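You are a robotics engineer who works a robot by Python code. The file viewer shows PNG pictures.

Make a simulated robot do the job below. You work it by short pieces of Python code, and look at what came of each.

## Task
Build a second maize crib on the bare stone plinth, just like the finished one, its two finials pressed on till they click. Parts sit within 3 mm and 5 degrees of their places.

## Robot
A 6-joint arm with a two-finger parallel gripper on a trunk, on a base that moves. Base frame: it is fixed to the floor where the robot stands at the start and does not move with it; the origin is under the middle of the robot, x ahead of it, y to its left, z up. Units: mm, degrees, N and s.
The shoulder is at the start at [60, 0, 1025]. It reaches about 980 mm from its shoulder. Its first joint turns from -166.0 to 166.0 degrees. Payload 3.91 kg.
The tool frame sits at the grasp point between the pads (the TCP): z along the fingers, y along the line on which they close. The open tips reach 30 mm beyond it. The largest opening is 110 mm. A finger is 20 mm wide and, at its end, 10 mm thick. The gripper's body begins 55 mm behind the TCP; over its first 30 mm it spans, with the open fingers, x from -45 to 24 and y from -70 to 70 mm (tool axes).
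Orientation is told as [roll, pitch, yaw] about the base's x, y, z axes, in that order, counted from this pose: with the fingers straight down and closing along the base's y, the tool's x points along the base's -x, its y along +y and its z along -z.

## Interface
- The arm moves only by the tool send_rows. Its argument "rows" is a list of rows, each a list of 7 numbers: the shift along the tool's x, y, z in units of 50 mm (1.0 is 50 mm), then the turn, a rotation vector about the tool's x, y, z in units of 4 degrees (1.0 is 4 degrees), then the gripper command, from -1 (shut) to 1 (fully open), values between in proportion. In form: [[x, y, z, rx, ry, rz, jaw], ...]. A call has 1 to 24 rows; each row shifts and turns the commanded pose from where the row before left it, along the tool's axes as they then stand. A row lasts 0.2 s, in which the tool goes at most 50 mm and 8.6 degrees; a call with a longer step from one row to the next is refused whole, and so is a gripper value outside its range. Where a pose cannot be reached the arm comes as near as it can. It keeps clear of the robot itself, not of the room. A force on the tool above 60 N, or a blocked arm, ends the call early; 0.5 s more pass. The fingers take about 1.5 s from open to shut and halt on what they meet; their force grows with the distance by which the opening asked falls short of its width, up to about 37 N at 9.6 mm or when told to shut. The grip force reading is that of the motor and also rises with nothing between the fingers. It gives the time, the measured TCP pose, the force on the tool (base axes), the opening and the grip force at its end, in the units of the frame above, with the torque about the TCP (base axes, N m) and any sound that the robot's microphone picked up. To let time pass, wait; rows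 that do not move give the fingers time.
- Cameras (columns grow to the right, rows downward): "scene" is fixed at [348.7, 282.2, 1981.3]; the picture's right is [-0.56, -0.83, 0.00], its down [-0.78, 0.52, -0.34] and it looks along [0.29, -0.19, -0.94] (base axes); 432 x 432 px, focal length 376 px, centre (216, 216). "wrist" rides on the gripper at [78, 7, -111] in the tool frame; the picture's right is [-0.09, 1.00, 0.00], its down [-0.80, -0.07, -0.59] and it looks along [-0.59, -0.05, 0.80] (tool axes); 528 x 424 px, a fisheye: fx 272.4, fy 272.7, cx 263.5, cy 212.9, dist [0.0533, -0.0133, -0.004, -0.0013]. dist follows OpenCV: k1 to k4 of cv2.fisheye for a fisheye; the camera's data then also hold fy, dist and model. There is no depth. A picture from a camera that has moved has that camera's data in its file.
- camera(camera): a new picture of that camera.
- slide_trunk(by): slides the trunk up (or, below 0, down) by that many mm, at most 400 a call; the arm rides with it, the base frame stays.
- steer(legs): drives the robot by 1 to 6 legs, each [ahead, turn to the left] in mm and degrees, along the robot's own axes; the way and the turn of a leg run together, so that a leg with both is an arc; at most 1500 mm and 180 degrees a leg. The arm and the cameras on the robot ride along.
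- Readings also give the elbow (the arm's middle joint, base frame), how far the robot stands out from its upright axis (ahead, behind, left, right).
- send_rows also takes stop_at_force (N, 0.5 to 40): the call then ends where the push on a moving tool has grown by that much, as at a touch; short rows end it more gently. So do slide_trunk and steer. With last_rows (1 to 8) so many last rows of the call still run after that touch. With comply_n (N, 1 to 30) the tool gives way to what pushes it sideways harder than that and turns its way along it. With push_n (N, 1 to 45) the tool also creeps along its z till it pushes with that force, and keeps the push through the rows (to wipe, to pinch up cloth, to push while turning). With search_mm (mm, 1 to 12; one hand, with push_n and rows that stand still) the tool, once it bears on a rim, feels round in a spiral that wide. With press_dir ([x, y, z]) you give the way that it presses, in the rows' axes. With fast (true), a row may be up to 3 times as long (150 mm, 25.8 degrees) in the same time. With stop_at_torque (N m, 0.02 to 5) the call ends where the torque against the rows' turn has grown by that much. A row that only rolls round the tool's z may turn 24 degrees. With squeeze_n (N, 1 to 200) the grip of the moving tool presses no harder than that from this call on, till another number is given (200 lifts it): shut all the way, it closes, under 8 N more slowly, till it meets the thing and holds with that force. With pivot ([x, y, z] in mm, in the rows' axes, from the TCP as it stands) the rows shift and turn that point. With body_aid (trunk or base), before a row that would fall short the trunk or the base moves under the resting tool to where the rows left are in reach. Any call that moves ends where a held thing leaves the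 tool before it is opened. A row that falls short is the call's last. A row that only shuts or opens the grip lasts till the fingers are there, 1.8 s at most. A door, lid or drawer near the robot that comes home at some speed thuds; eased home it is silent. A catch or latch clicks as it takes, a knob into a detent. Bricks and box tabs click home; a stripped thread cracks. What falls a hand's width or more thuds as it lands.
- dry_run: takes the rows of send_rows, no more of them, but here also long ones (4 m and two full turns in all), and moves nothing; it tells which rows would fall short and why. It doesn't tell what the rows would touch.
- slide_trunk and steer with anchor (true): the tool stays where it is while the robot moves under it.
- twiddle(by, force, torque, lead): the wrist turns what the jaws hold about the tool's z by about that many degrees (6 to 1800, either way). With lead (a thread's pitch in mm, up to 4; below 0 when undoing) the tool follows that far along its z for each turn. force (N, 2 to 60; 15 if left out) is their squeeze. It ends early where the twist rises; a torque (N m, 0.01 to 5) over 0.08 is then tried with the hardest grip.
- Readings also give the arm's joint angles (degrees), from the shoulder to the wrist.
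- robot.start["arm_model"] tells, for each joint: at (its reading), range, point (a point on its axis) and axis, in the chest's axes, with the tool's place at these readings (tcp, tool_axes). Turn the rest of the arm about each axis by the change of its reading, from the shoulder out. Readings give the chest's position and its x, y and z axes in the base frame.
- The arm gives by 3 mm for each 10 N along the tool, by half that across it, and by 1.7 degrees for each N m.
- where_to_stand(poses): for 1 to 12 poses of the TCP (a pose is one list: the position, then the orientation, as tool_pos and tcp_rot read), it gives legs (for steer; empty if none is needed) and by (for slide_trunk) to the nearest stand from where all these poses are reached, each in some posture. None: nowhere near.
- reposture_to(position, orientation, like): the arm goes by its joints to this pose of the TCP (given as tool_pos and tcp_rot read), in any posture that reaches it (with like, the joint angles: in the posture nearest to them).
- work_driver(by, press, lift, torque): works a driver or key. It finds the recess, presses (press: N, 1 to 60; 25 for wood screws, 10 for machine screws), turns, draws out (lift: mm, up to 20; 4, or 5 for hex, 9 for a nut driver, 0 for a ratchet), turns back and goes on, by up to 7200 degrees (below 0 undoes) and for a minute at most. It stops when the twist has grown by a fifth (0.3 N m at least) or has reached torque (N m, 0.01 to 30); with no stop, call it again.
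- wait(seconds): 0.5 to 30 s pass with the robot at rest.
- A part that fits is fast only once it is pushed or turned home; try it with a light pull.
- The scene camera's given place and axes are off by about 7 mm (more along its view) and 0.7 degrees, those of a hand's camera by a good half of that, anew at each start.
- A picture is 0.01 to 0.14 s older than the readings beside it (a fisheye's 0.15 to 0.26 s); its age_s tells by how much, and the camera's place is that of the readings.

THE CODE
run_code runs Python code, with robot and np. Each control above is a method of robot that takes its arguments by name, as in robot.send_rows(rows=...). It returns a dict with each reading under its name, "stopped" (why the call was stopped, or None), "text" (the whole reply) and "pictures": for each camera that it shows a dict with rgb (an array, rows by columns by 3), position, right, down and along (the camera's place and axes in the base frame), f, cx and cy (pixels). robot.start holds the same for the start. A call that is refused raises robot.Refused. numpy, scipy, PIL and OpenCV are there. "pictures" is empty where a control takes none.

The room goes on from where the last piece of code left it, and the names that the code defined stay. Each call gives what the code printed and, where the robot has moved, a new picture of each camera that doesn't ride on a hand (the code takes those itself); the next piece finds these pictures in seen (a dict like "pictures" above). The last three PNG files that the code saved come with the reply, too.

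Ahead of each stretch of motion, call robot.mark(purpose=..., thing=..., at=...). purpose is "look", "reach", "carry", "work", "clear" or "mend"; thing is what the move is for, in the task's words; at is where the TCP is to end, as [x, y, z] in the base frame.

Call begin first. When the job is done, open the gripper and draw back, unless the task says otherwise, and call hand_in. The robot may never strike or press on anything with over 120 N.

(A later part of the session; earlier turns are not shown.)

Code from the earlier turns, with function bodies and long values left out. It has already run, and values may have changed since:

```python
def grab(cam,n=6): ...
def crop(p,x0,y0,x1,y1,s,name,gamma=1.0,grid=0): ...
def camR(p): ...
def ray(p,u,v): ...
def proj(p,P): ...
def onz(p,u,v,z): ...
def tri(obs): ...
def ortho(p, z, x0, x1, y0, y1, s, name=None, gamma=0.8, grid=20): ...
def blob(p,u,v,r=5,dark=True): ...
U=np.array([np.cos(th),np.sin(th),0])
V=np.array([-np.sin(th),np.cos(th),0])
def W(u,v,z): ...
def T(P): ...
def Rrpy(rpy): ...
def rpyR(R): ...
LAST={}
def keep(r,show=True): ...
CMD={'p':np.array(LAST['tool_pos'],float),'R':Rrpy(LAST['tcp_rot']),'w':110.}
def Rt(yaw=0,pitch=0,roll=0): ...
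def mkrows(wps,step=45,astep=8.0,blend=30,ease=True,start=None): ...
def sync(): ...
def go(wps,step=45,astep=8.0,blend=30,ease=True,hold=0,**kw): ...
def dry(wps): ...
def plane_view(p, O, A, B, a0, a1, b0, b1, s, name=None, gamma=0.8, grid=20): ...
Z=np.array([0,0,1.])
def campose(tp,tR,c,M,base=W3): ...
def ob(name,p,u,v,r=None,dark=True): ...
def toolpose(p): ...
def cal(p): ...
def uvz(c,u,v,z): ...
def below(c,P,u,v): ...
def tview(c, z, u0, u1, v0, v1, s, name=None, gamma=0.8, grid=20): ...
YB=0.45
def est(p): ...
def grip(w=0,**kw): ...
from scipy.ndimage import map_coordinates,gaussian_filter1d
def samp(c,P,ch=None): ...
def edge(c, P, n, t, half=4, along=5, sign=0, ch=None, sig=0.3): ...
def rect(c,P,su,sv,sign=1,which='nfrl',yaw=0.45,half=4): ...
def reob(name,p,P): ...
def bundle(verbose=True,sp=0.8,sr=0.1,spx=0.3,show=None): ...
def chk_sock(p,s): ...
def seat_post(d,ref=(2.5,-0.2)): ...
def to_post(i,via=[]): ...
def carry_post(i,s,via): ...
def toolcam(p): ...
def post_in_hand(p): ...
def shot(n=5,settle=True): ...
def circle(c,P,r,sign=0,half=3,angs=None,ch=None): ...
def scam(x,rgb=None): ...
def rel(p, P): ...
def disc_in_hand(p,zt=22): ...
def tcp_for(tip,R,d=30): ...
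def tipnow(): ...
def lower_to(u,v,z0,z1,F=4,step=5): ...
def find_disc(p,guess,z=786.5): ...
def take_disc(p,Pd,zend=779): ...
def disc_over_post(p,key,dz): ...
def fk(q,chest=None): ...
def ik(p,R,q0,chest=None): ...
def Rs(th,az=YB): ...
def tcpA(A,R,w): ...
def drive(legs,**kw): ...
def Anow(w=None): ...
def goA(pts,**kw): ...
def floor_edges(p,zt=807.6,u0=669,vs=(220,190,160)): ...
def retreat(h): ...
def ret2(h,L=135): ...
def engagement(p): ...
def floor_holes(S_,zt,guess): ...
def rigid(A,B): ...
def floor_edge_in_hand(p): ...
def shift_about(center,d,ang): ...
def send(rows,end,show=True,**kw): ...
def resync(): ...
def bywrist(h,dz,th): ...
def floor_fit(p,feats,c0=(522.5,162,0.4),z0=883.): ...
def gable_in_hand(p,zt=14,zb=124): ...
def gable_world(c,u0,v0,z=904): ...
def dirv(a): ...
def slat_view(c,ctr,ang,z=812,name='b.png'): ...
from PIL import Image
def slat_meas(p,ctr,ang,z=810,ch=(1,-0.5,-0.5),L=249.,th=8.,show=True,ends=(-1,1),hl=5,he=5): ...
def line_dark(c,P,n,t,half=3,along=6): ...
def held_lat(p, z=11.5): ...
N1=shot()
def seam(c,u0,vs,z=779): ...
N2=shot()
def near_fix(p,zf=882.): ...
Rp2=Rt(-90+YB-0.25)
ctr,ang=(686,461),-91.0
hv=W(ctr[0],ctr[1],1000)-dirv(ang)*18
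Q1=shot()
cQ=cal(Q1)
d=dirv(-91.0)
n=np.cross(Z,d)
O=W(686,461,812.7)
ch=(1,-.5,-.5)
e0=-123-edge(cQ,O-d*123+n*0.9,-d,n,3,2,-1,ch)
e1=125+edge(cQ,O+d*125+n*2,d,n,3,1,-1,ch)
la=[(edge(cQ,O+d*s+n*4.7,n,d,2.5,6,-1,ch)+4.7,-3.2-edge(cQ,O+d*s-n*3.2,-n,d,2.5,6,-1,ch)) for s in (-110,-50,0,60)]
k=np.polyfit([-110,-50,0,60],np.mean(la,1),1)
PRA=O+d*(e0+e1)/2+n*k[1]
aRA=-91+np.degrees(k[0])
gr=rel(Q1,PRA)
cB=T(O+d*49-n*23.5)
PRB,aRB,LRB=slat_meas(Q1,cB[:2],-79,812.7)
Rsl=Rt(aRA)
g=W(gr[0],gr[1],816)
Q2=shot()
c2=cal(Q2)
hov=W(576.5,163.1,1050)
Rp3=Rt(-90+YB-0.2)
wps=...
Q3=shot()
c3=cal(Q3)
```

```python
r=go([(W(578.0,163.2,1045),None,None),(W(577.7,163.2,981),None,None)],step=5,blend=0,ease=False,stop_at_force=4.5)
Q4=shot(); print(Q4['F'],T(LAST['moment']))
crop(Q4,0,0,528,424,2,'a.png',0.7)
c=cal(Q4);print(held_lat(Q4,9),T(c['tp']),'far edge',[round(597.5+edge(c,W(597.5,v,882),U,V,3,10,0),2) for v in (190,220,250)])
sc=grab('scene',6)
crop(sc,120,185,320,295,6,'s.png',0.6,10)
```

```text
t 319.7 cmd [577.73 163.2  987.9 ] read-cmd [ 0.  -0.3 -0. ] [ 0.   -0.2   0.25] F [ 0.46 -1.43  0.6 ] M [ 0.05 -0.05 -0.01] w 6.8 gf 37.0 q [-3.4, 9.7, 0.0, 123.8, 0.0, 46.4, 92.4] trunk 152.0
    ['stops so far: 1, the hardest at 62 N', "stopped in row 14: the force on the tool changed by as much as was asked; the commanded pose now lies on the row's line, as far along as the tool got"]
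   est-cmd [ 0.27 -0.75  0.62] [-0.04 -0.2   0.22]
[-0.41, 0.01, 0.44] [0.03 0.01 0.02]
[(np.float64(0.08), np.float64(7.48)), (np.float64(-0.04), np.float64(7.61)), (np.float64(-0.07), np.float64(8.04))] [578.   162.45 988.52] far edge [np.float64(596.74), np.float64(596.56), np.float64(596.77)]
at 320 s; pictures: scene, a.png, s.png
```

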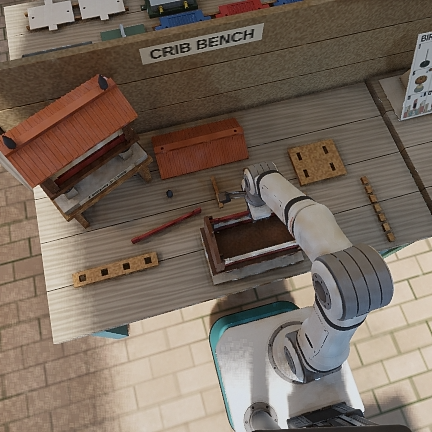

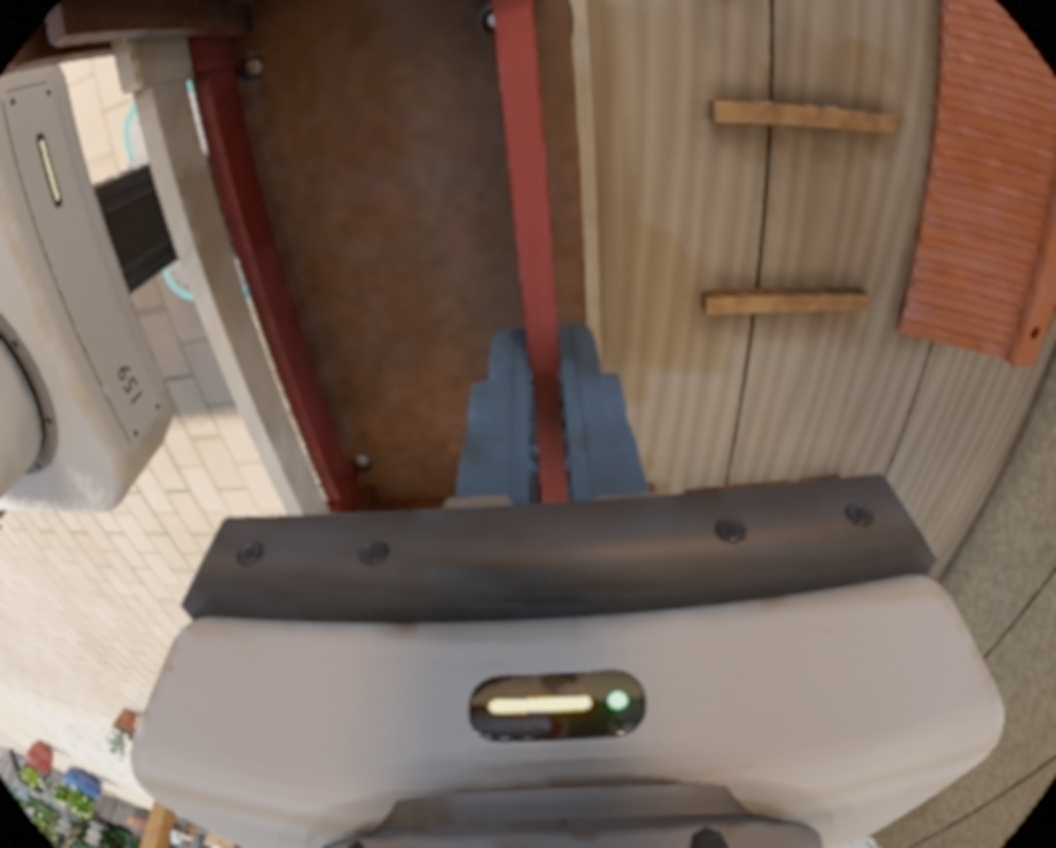

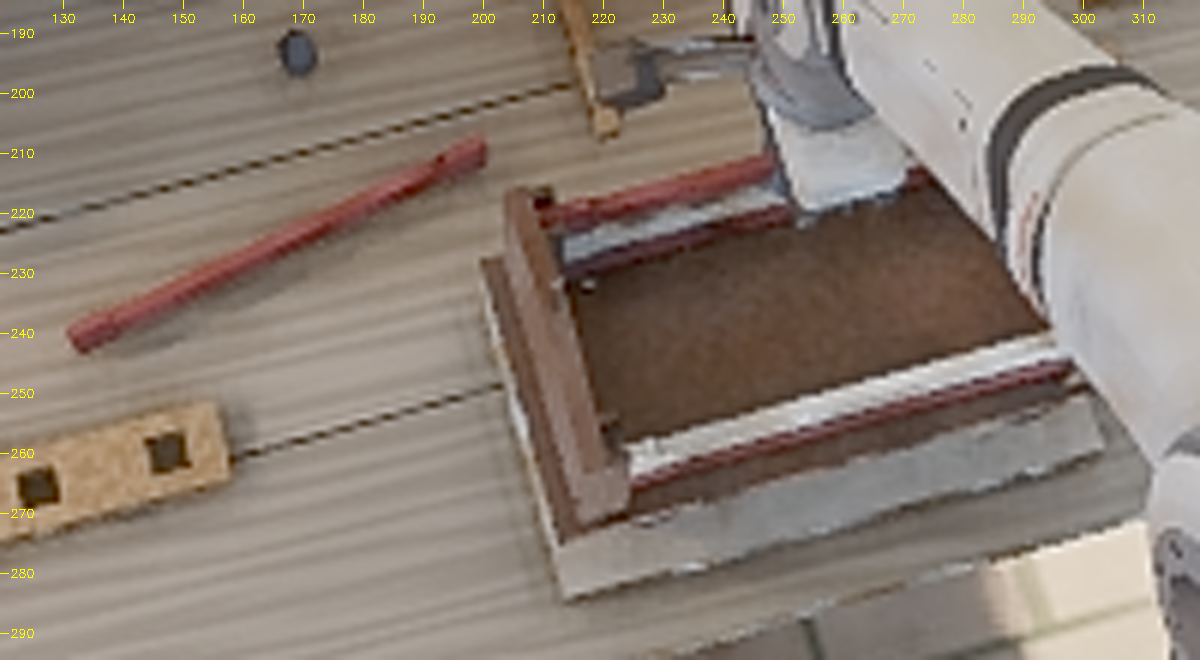

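```python
robot.mark(purpose='clear',thing='red slat',at=[float(x) for x in W(577.7,163.2,1040)])
grip(26,show=False)
gb2=rel(Q1,PRB); Rsl=Rt(aRB); g=W(gb2[0]-0.3,gb2[1]-0.3,816)
robot.mark(purpose='reach',thing='red slat',at=[float(x) for x in g])
wps=[(W(577.7,163.2,1045),None,None),(W(620,260,1075),None,30),(W(658,395,1010),Rsl,30),(g+Z*70,Rsl,30),(g,None,None)]
dry(wps)
go(wps,step=45,blend=35)
R2=shot(); crop(R2,0,0,528,424,2,'a.png',0.8)
c2=cal(R2)
for z in (792,794,796):
    print(z,[ (T(rect(c,W(562,496,z),20,20)[0])) for c in (cQ,c2)])
print(T(c2['tp']),T(PRB),held_lat(R2,9),R2['F'])
```

```text
every row is in reach
t 324.0 cmd [661.98 413.58 816.  ] read-cmd [-0.85  0.07 -0.3 ] [0.27 0.16 0.02] F [ 0.15 -0.79  0.8 ] M [ 0.01  0.   -0.02] w 29.7 gf 0.1 q [-29.8, 43.6, 0.0, 99.8, 0.3, 36.6, 107.3] trunk 152.0
    ['stops so far: 1, the hardest at 62 N']
   est-cmd [-0.79 -0.24  0.39] [0.22 0.1  0.05]
792 [array([561.47, 495.65, 792.  ]), array([562.22, 496.21, 792.  ])]
794 [array([562.26, 496.03, 794.  ]), array([563.47, 496.12, 794.  ])]
796 [array([563.06, 496.42, 796.  ]), array([564.72, 496.03, 796.  ])]
[661.2  413.34 816.39] [661.15 412.58 812.7 ] [(np.float64(0.1), np.float64(7.45)), (np.float64(-0.12), np.float64(6.79)), (np.float64(-0.13), np.float64(6.69))] [-0.08, -0.02, -0.42]
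at 324 s; pictures: scene, a.png
```

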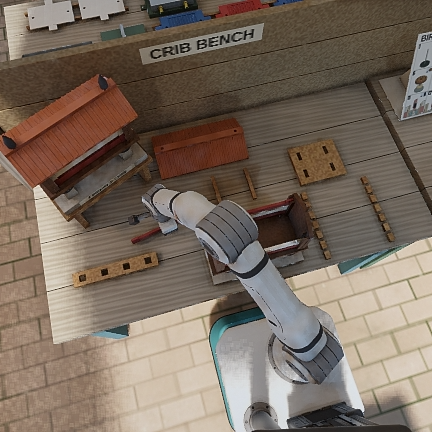

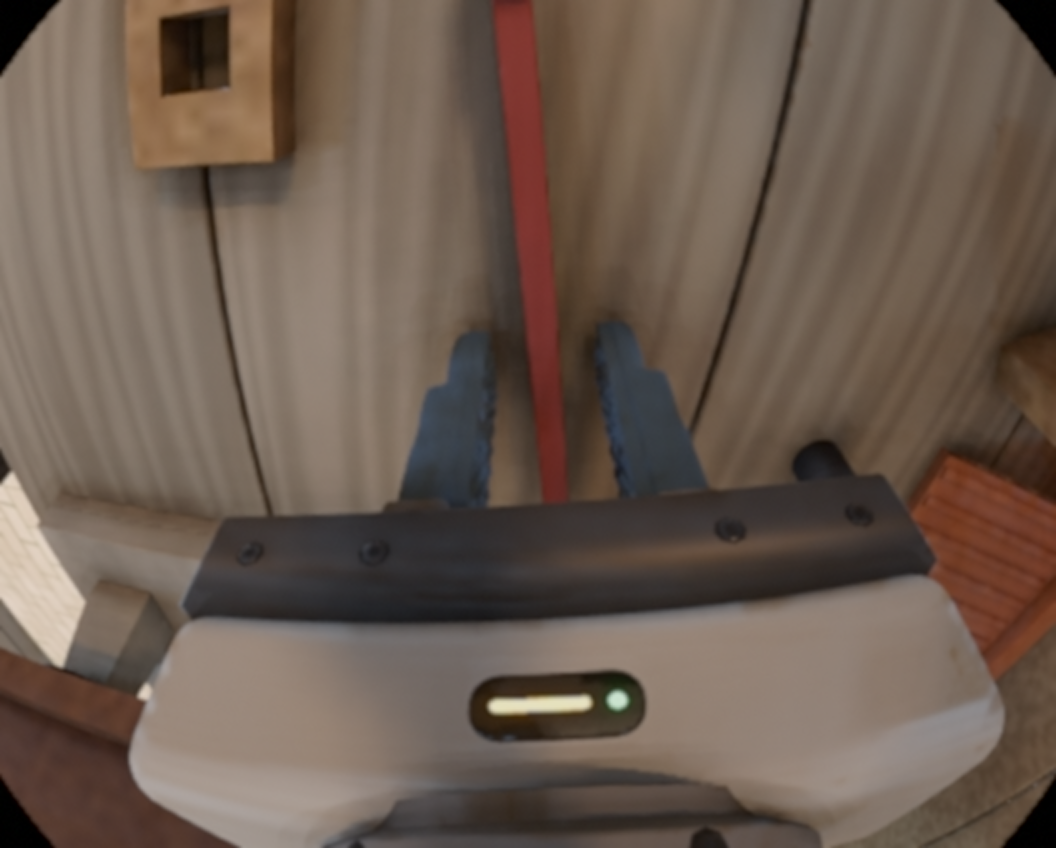

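```python
grip(0)
robot.mark(purpose='carry',thing='red slat',at=[float(x) for x in W(465.5,162.6,988)])
hov=W(465.4,162.6,1050)
wps=[(CMD['p']+Z*200,None,None),(W(625,370,1112),None,None),(W(480,180,1112),Rp2,None),(W(465.4,162.6,1085),Rp2,None),(hov,Rp2,None)]
dry(wps)
go(wps,step=45,blend=35)
R3=shot(); print(R3['F'])
crop(R3,0,0,528,424,2,'a.png',0.7)
c3=cal(R3)
print(held_lat(R3,9)); near_fix(R3)
tview(c3,882,440,490,235,280,16,'b.png',0.55,5);
```

```text
t 325.4 cmd [661.98 413.58 816.  ] read-cmd [-0.63  0.04 -0.2 ] [0.27 0.16 0.02] F [ 0.25 -0.13  0.4 ] M [ 0.02 -0.03  0.  ] w 6.9 gf 37.4 q [-29.8, 43.6, 0.0, 99.8, 0.3, 36.6, 107.3] trunk 152.0
    ['mean force: [0.09, 0.0, -0.02]', 'stops so far: 1, the hardest at 62 N']
every row is in reach
t 329.0 cmd [ 465.4  162.6 1050. ] read-cmd [ 1.96 -0.76  0.5 ] [0.  0.  0.1] F [ 0.54  0.6  -0.7 ] M [-0.02 -0.03 -0.01] w 6.9 gf 37.1 q [-4.4, -10.7, 0.0, 135.1, 0.0, 55.6, 93.6] trunk 152.0
    ['stops so far: 1, the hardest at 62 N']
   est-cmd [ 2.14 -1.21  0.83] [ 0.03 -0.04  0.19]
[0.5, 0.07, -0.35]
[(np.float64(0.25), np.float64(7.65)), (np.float64(0.12), np.float64(7.47)), (np.float64(0.28), np.float64(8.15))]
hNL [473.41 261.6  882.  ] 5.39 near edge [np.float64(447.53), np.float64(447.23), np.float64(446.85), np.float64(446.52)] tp [ 467.54  161.39 1050.83]
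at 330 s; pictures: scene, a.png, b.png
```

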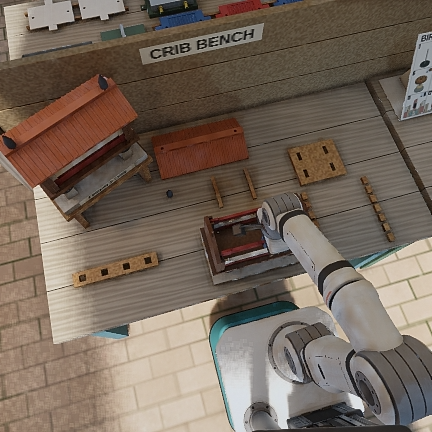

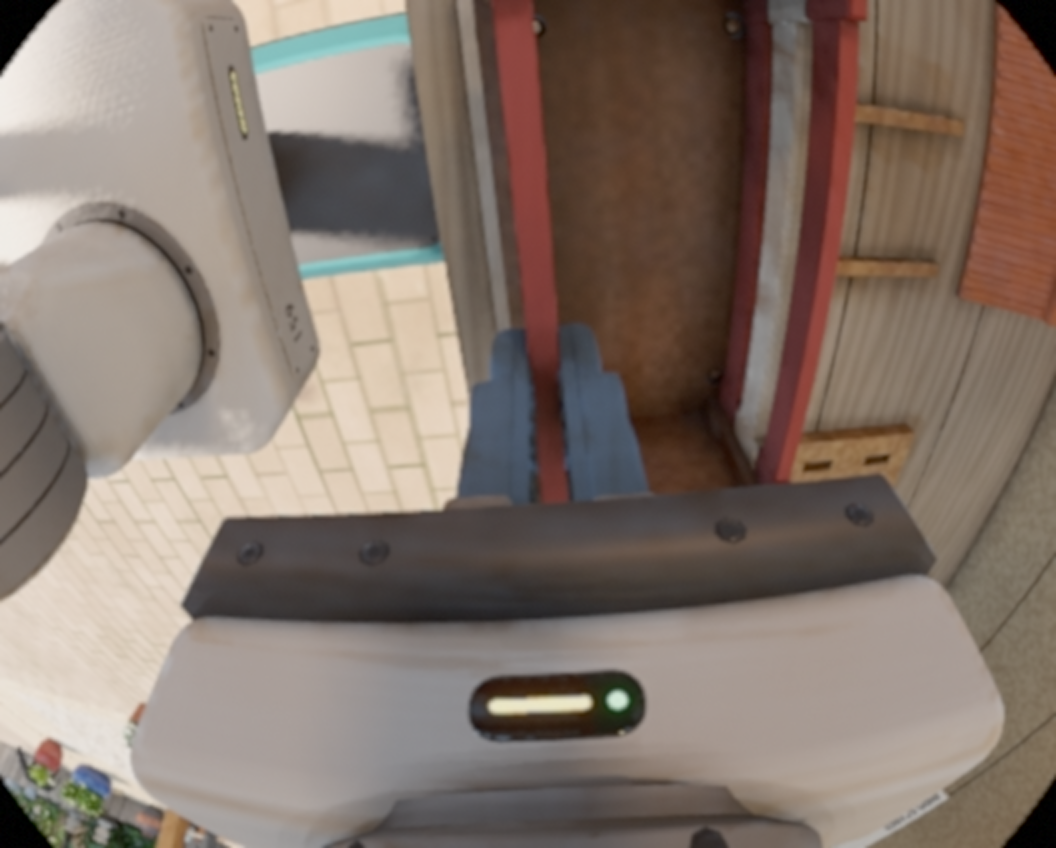

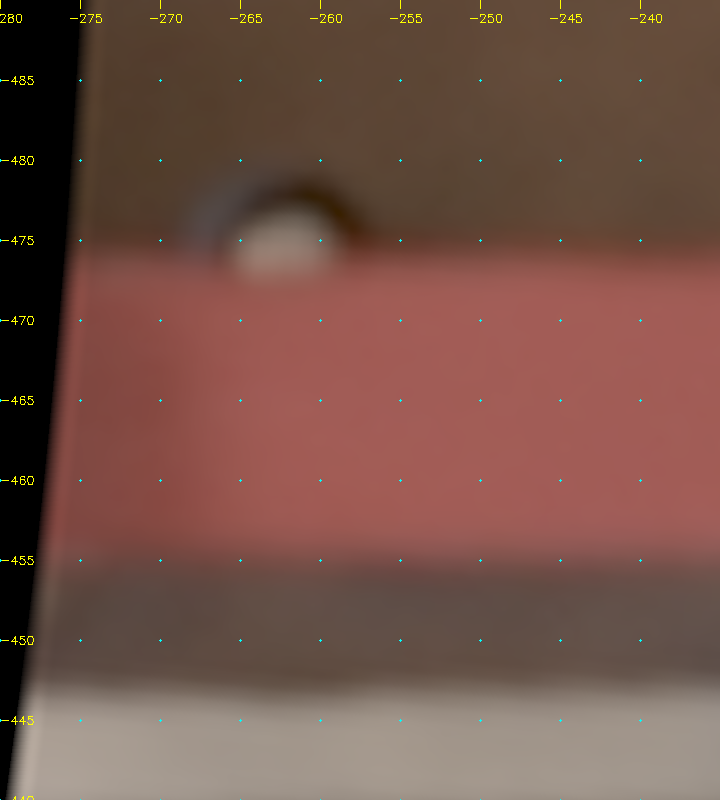

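```python
r=go([(W(464.3,163.6,1045),None,None),(W(464.8,163.5,981),None,None)],step=5,blend=0,ease=False,stop_at_force=4.5)
R4=shot(); print(R4['F'],T(LAST['moment']))
crop(R4,0,0,528,424,2,'a.png',0.7)
near_fix(R4)
sc=grab('scene',8)
crop(sc,140,105,320,295,5.5,'s.png',0.6,10)
```

```text
t 332.9 cmd [464.73 163.51 989.5 ] read-cmd [ 0.09  0.97 -0.  ] [0.1 0.  0.2] F [ 0.67  0.22 -0.4 ] M [0.03 0.02 0.04] w 6.9 gf 37.4 q [-4.7, -5.0, 0.0, 140.9, 0.0, 44.1, 93.8] trunk 152.0
    ['stops so far: 1, the hardest at 62 N', "stopped in row 14: the force on the tool changed by as much as was asked; the commanded pose now lies on the row's line, as far along as the tool got"]
   est-cmd [-0.63 -0.06  1.01] [0.06 0.02 0.14]
[0.45, 0.2, -0.03] [0.06 0.02 0.04]
hNL [472.01 261.89 882.  ] 5.22 near edge [np.float64(446.32), np.float64(445.84), np.float64(445.54), np.float64(445.38)] tp [464.11 163.45 990.51]
at 333 s; pictures: scene, a.png, s.png
```

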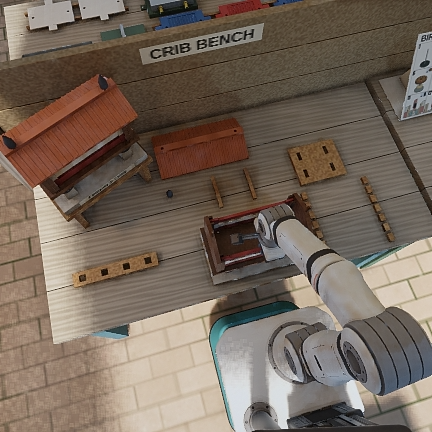

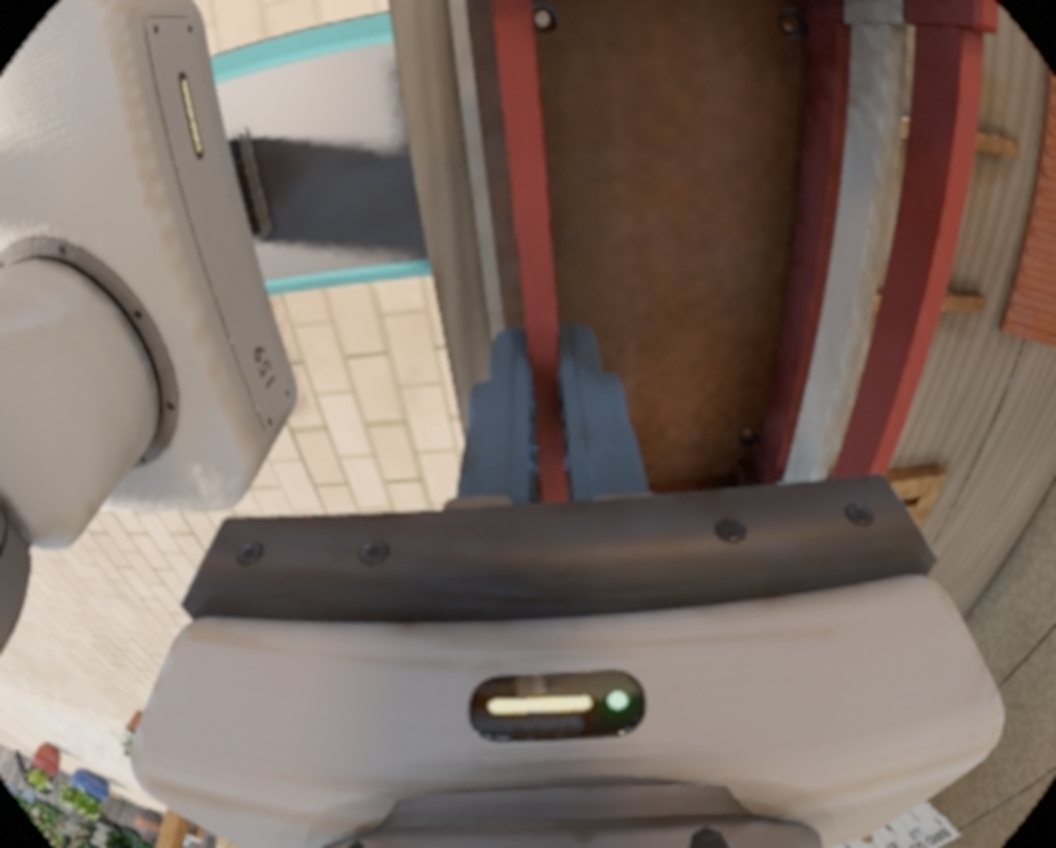

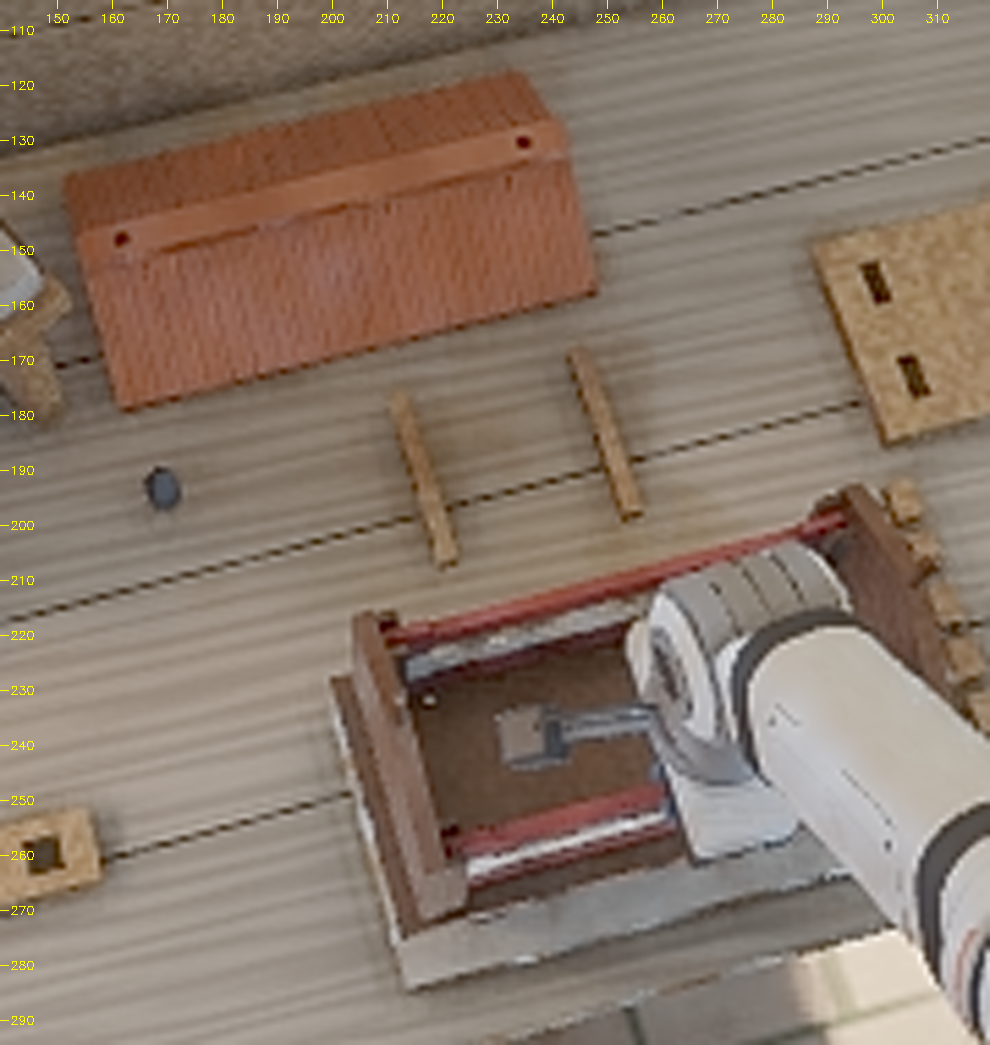

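```python
crop(N1,335,95,528,230,6,'a.png',0.8,10)
crop(N2,425,130,528,310,5,'b.png',0.8,10)
crop(Q3,420,60,528,180,8,'s.png',0.8,10)
```

```text
at 333 s; pictures: a.png, b.png, s.png
```

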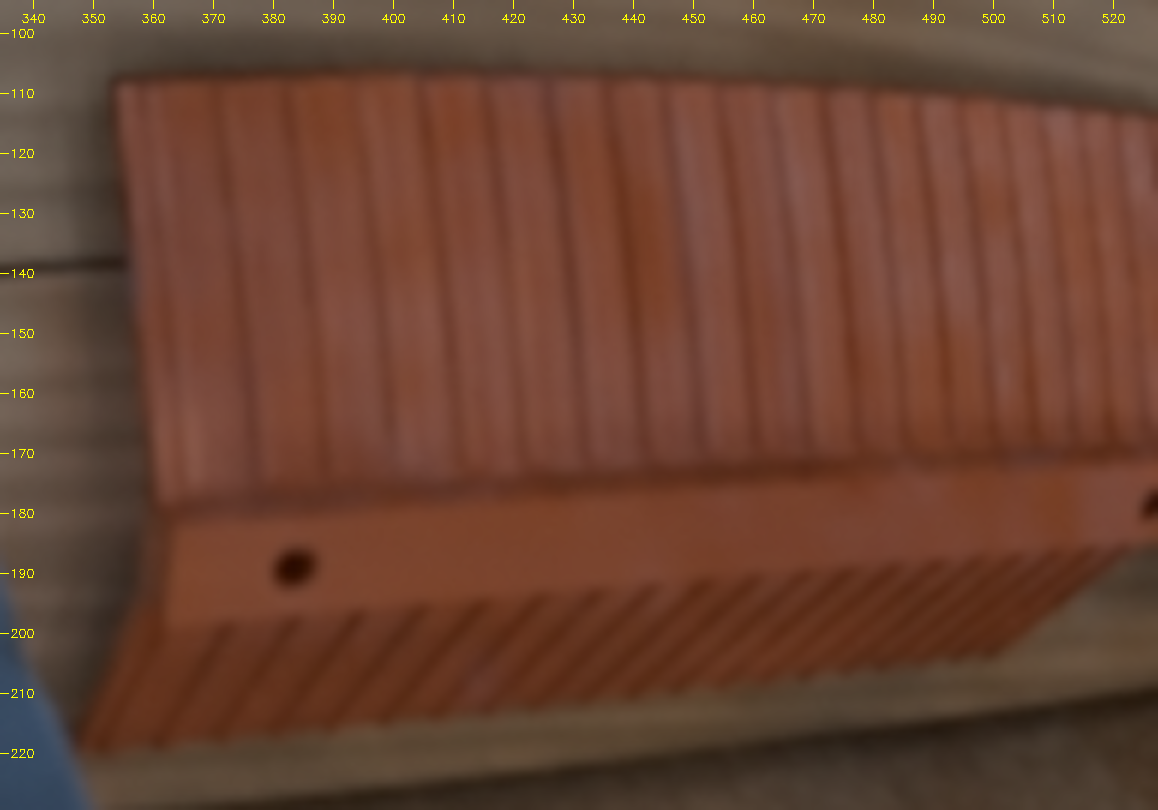

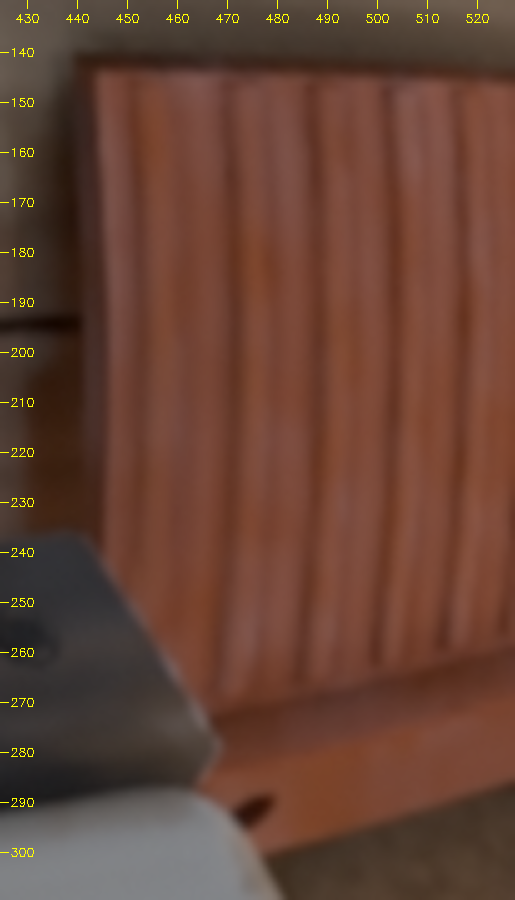

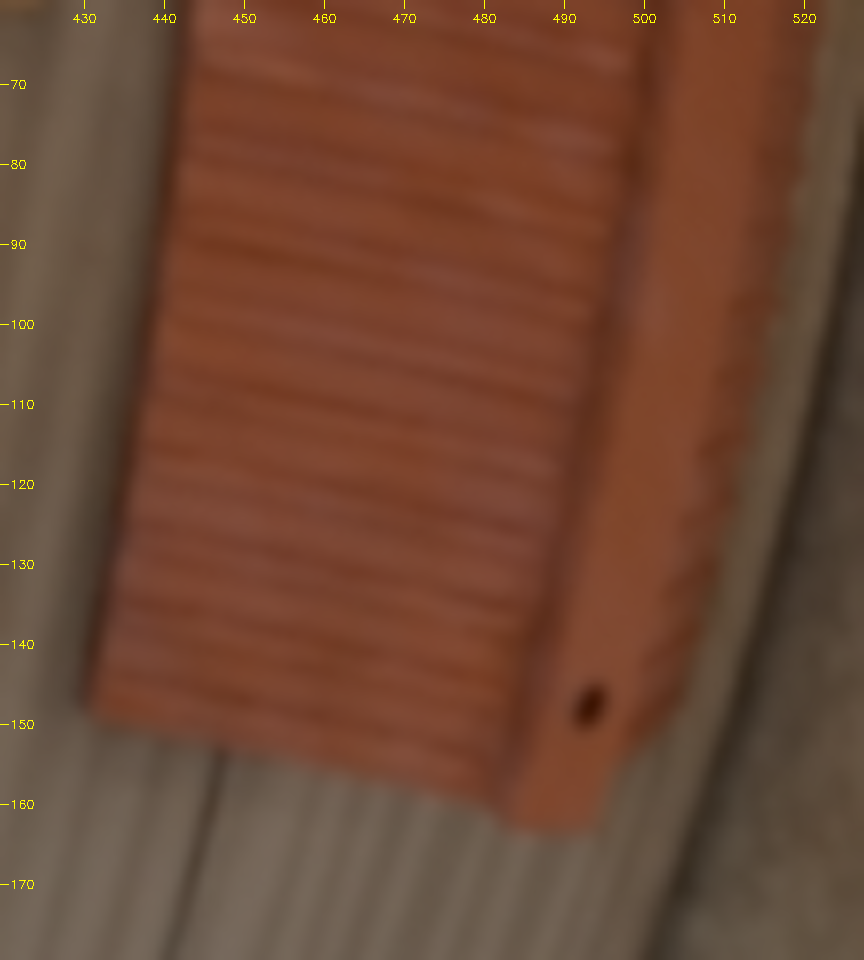

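```python
obs=[]
for p,(u,v) in ((N1,(383.5,189)),(N2,(475,291.7)),(Q3,(493.2,147.7)),(Q4,(517,166))):
    uu,vv=blob(p,u,v,6); obs.append((cal(p),uu,vv))
Ph,res=tri(obs); print(T(Ph),res)
zt=Ph[2]
cN1,cN2=cal(N1),cal(N2)
print('ridge corners',uvz(cN1,362.8,181.5,zt),uvz(cN1,362,199,zt))
uh=T(Ph)[0]
ims=[plane_view(c,W(uh-16,0,0),-V,Z,-200,-60,810,870,7,None,0.7,5) for c in (cN1,cN2)]
Image.fromarray(np.vstack(ims)).save('a.png')
ims=[tview(c,zt,890,960,60,200,7,None,0.7,5) for c in (cN1,cN2)]
Image.fromarray(np.vstack(ims)).save('b.png')
Pe,res=tri([(cN1,354,108.3),(cN2,443.5,144),(cal(Q3),430.5,149.5)]); print('eave',T(Pe),res)
```

```text
[926.77 100.48 838.18] [[0.1, -1.0], [-0.9, -0.4], [0.1, -0.1], [0.8, 0.3]]
ridge corners [915.15  71.48 838.18] [940.5   73.1  838.18]
eave [840.47  71.44 785.17] [[-0.4, -0.2], [-0.1, -2.0], [0.9, -0.1]]
at 333 s; pictures: a.png, b.png
```

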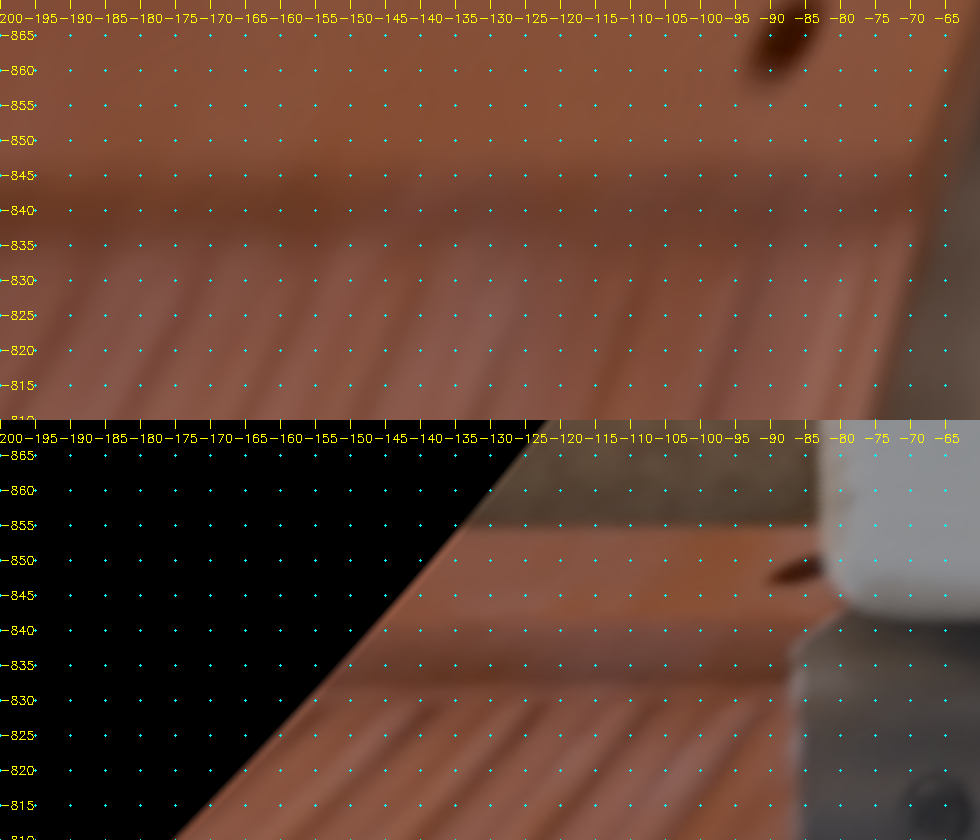

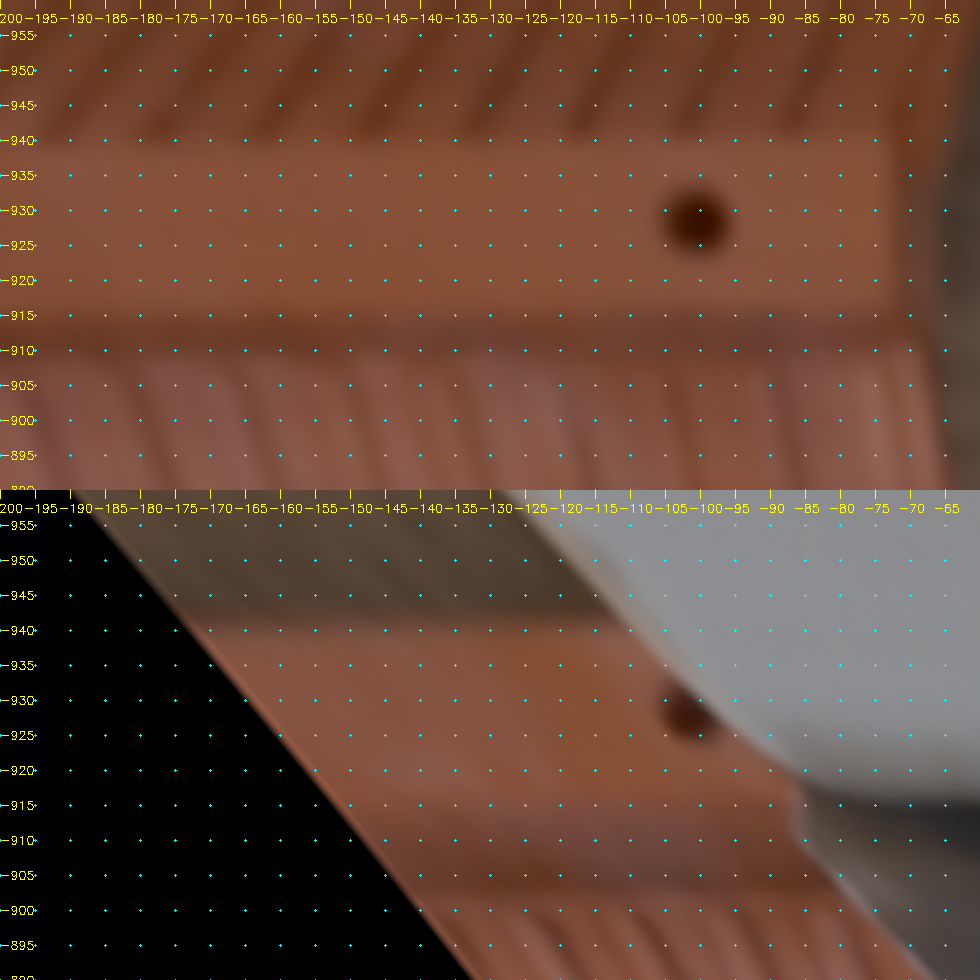

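```python
def roof_axes(yaw):
    a=dirv(yaw); return a,np.cross(Z,a)
def tiles(c,O,yaw,side=-1,s0=-150,s1=150,dd=(22,45),show=False):
    # dark tile lines on a slope, as distance along the ridge from O (a point on the ridge top's middle line)
    a,b=roof_axes(yaw); s=np.arange(s0,s1,0.1); w=np.linspace(*dd,25)
    P=O+s[:,None,None]*b+w[None,:,None]*side*a-Z*(9.6+(w[None,:,None]-12.2)*0.577)
    g=samp(c,P).mean(1); g=gaussian_filter1d(g,6)-gaussian_filter1d(g,50)
    from scipy.signal import find_peaks
    i,_=find_peaks(-g,distance=100,prominence=0.8); return s[i]
for c in (cN1,cN2):
    P,r=circle(c,W(927.5,100.7,838.2),4.5,1,2.5,angs=None if c is cN1 else np.arange(45,230,15)); print(T(P),r)
    print(np.round(tiles(c,P,0.8,-1,-25,170 if c is cN1 else 50),1))
P1h,r=circle(cN1,W(927.5,100.7,838.2),4.5,1,2.5)
print(np.round(tiles(cN1,P1h,0.8,1,-25,170,(35,60)),1))
print('ridge far edge',[round(939+edge(cN1,W(939,v,838.2),U,V,5,10,0),2) for v in (100,160,220,280,330)])
tview(cN1,838.2,880,980,60,380,4,'a.png',0.7,10);
```

```text
[928.28 100.46 838.2 ] 4.4136972021597956
[-22.7  -6.3   9.7  25.6  41.6  57.3  73.4  89.6 105.4 121.3 137.1 153.6]
[928.66 100.97 838.2 ] 4.454712636281529
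[-7.1  9.3 25.2 41.1]
[-22.4  -6.3   9.8  25.9  41.9  57.8  74.2  89.7 106.2 122.4 137.9 154.4]
ridge far edge [np.float64(940.2), np.float64(939.56), np.float64(938.63), np.float64(938.24), np.float64(937.91)]
at 333 s; pictures: a.png
```

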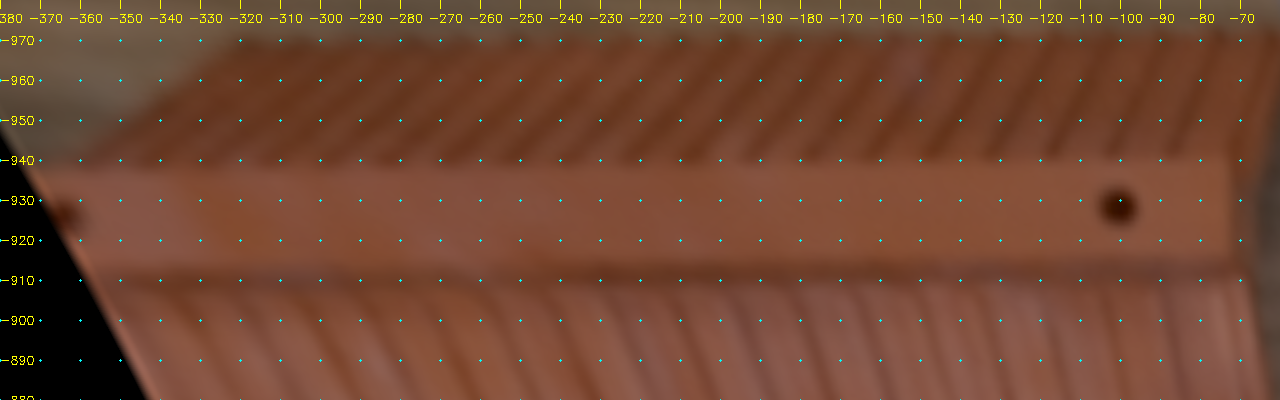

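```python
robot.mark(purpose='clear',thing='red slat',at=[float(x) for x in W(464.7,163.5,1045)])
grip(26,show=False)
robot.mark(purpose='reach',thing='roof',at=[float(x) for x in W(926.4,232.4,860)])
Rr=Rt(-90+0.5)
wps=[(W(464.7,163.5,1060),None,None),(W(535,210,1125),Rr,40)]
dry(wps+[(W(800,228,1050),None,44),(W(926.4,232.4,920),None,44),(W(926.4,232.4,858),None,44)])
go(wps,step=45,blend=35)
S1=shot(8); crop(S1,0,0,528,424,2,'a.png',0.7)
cS=cal(S1)
tview(cS,1050,490,555,265,315,14,'b.png',0.55,5)
sc=grab('scene',8)
crop(sc,190,185,320,295,8,'s.png',0.6,10)
```

```text
every row is in reach
t 336.4 cmd [ 535.  210. 1125.] read-cmd [0.12 0.25 0.1 ] [ 0.  -0.1 -0.1] F [0.  0.  0.1] M [-0.01 -0.01  0.  ] w 39.8 gf 0.1 q [-11.4, -4.6, 0.0, 116.8, -0.2, 67.8, 100.5] trunk 152.0
    ['stops so far: 1, the hardest at 62 N']
   est-cmd [ 0.49 -0.1   0.17] [-0.11 -0.15 -0.09]
at 337 s; pictures: scene, a.png, b.png, s.png
```

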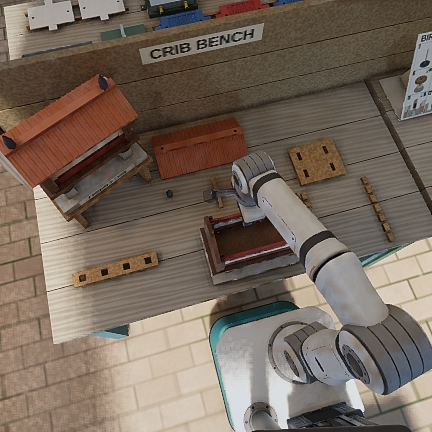

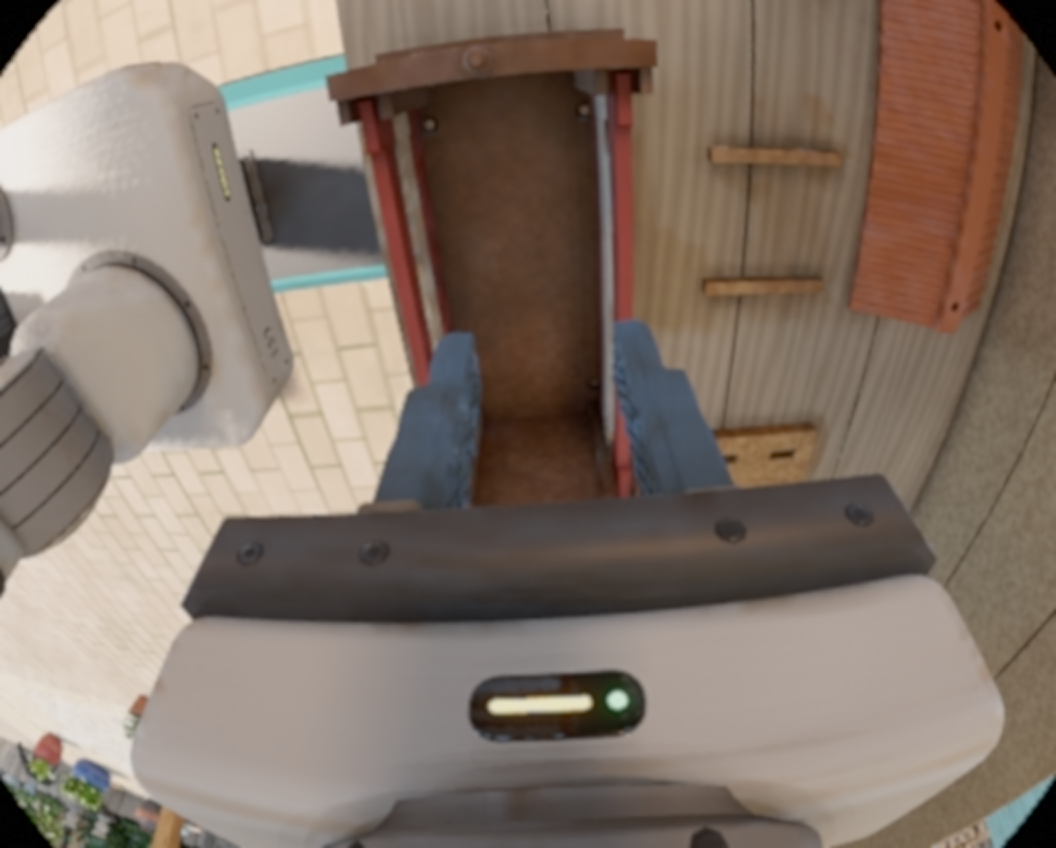

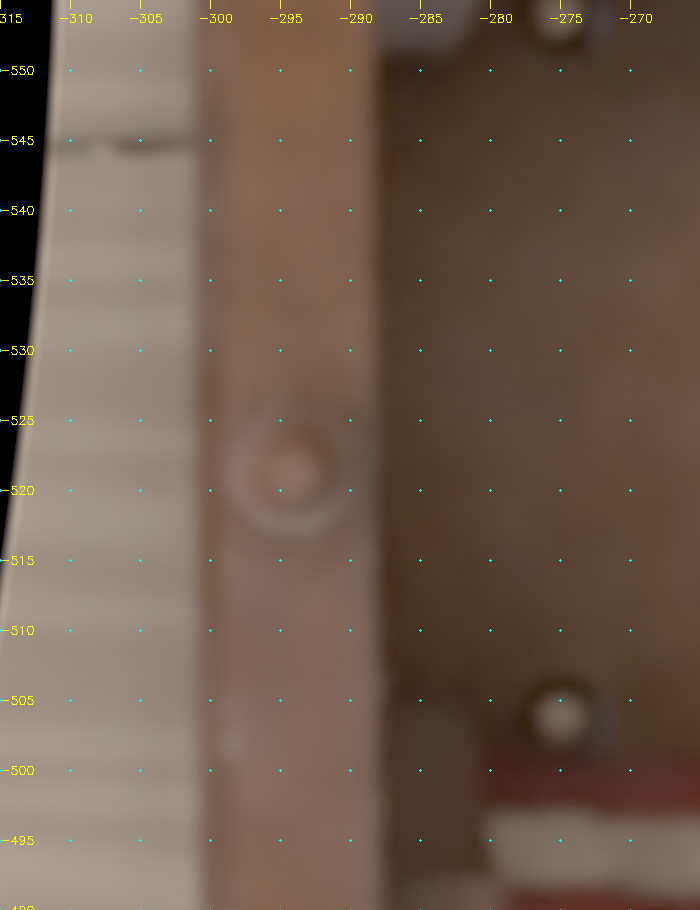

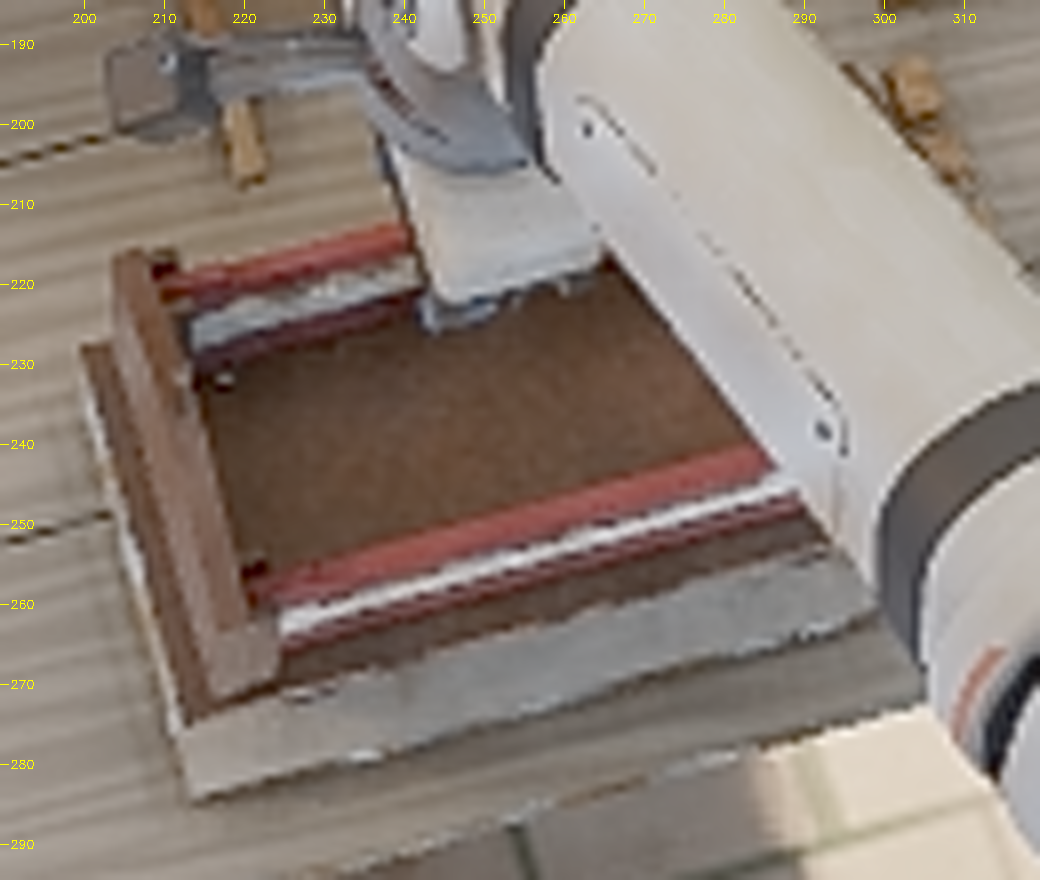

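```python
tview(cS,984,440,600,20,310,4.4,'a.png',0.6,10)
tview(cS,790,600,830,60,300,4.5,'b.png',0.6,10)
ch=(1,-.5,-.5)
for u0 in (465.5,577.5):
    print([ (round(u0+4+edge(cS,W(u0+4,v,978.5),U,V,3,6,-1,ch),1),round(u0-4-edge(cS,W(u0-4,v,978.5),-U,V,3,6,-1,ch),1)) for v in (240,200,160,130)])
for u,v in ((473.5,262),(569.5,262.5)):
    px=proj(cS,W(u,v,882)); print(uvz(cS,*blob(S1,*px,3,False),880))
```

```text
[(np.float64(469.2), np.float64(461.5)), (np.float64(469.6), np.float64(460.8)), (np.float64(470.2), np.float64(462.2)), (np.float64(468.3), np.float64(462.2))]
[(np.float64(581.6), np.float64(572.9)), (np.float64(581.9), np.float64(573.1)), (np.float64(580.8), np.float64(575.0)), (np.float64(584.5), np.float64(576.0))]
[473.92 262.43 880.  ]
[569.81 262.68 880.  ]
at 337 s; pictures: a.png, b.png
```

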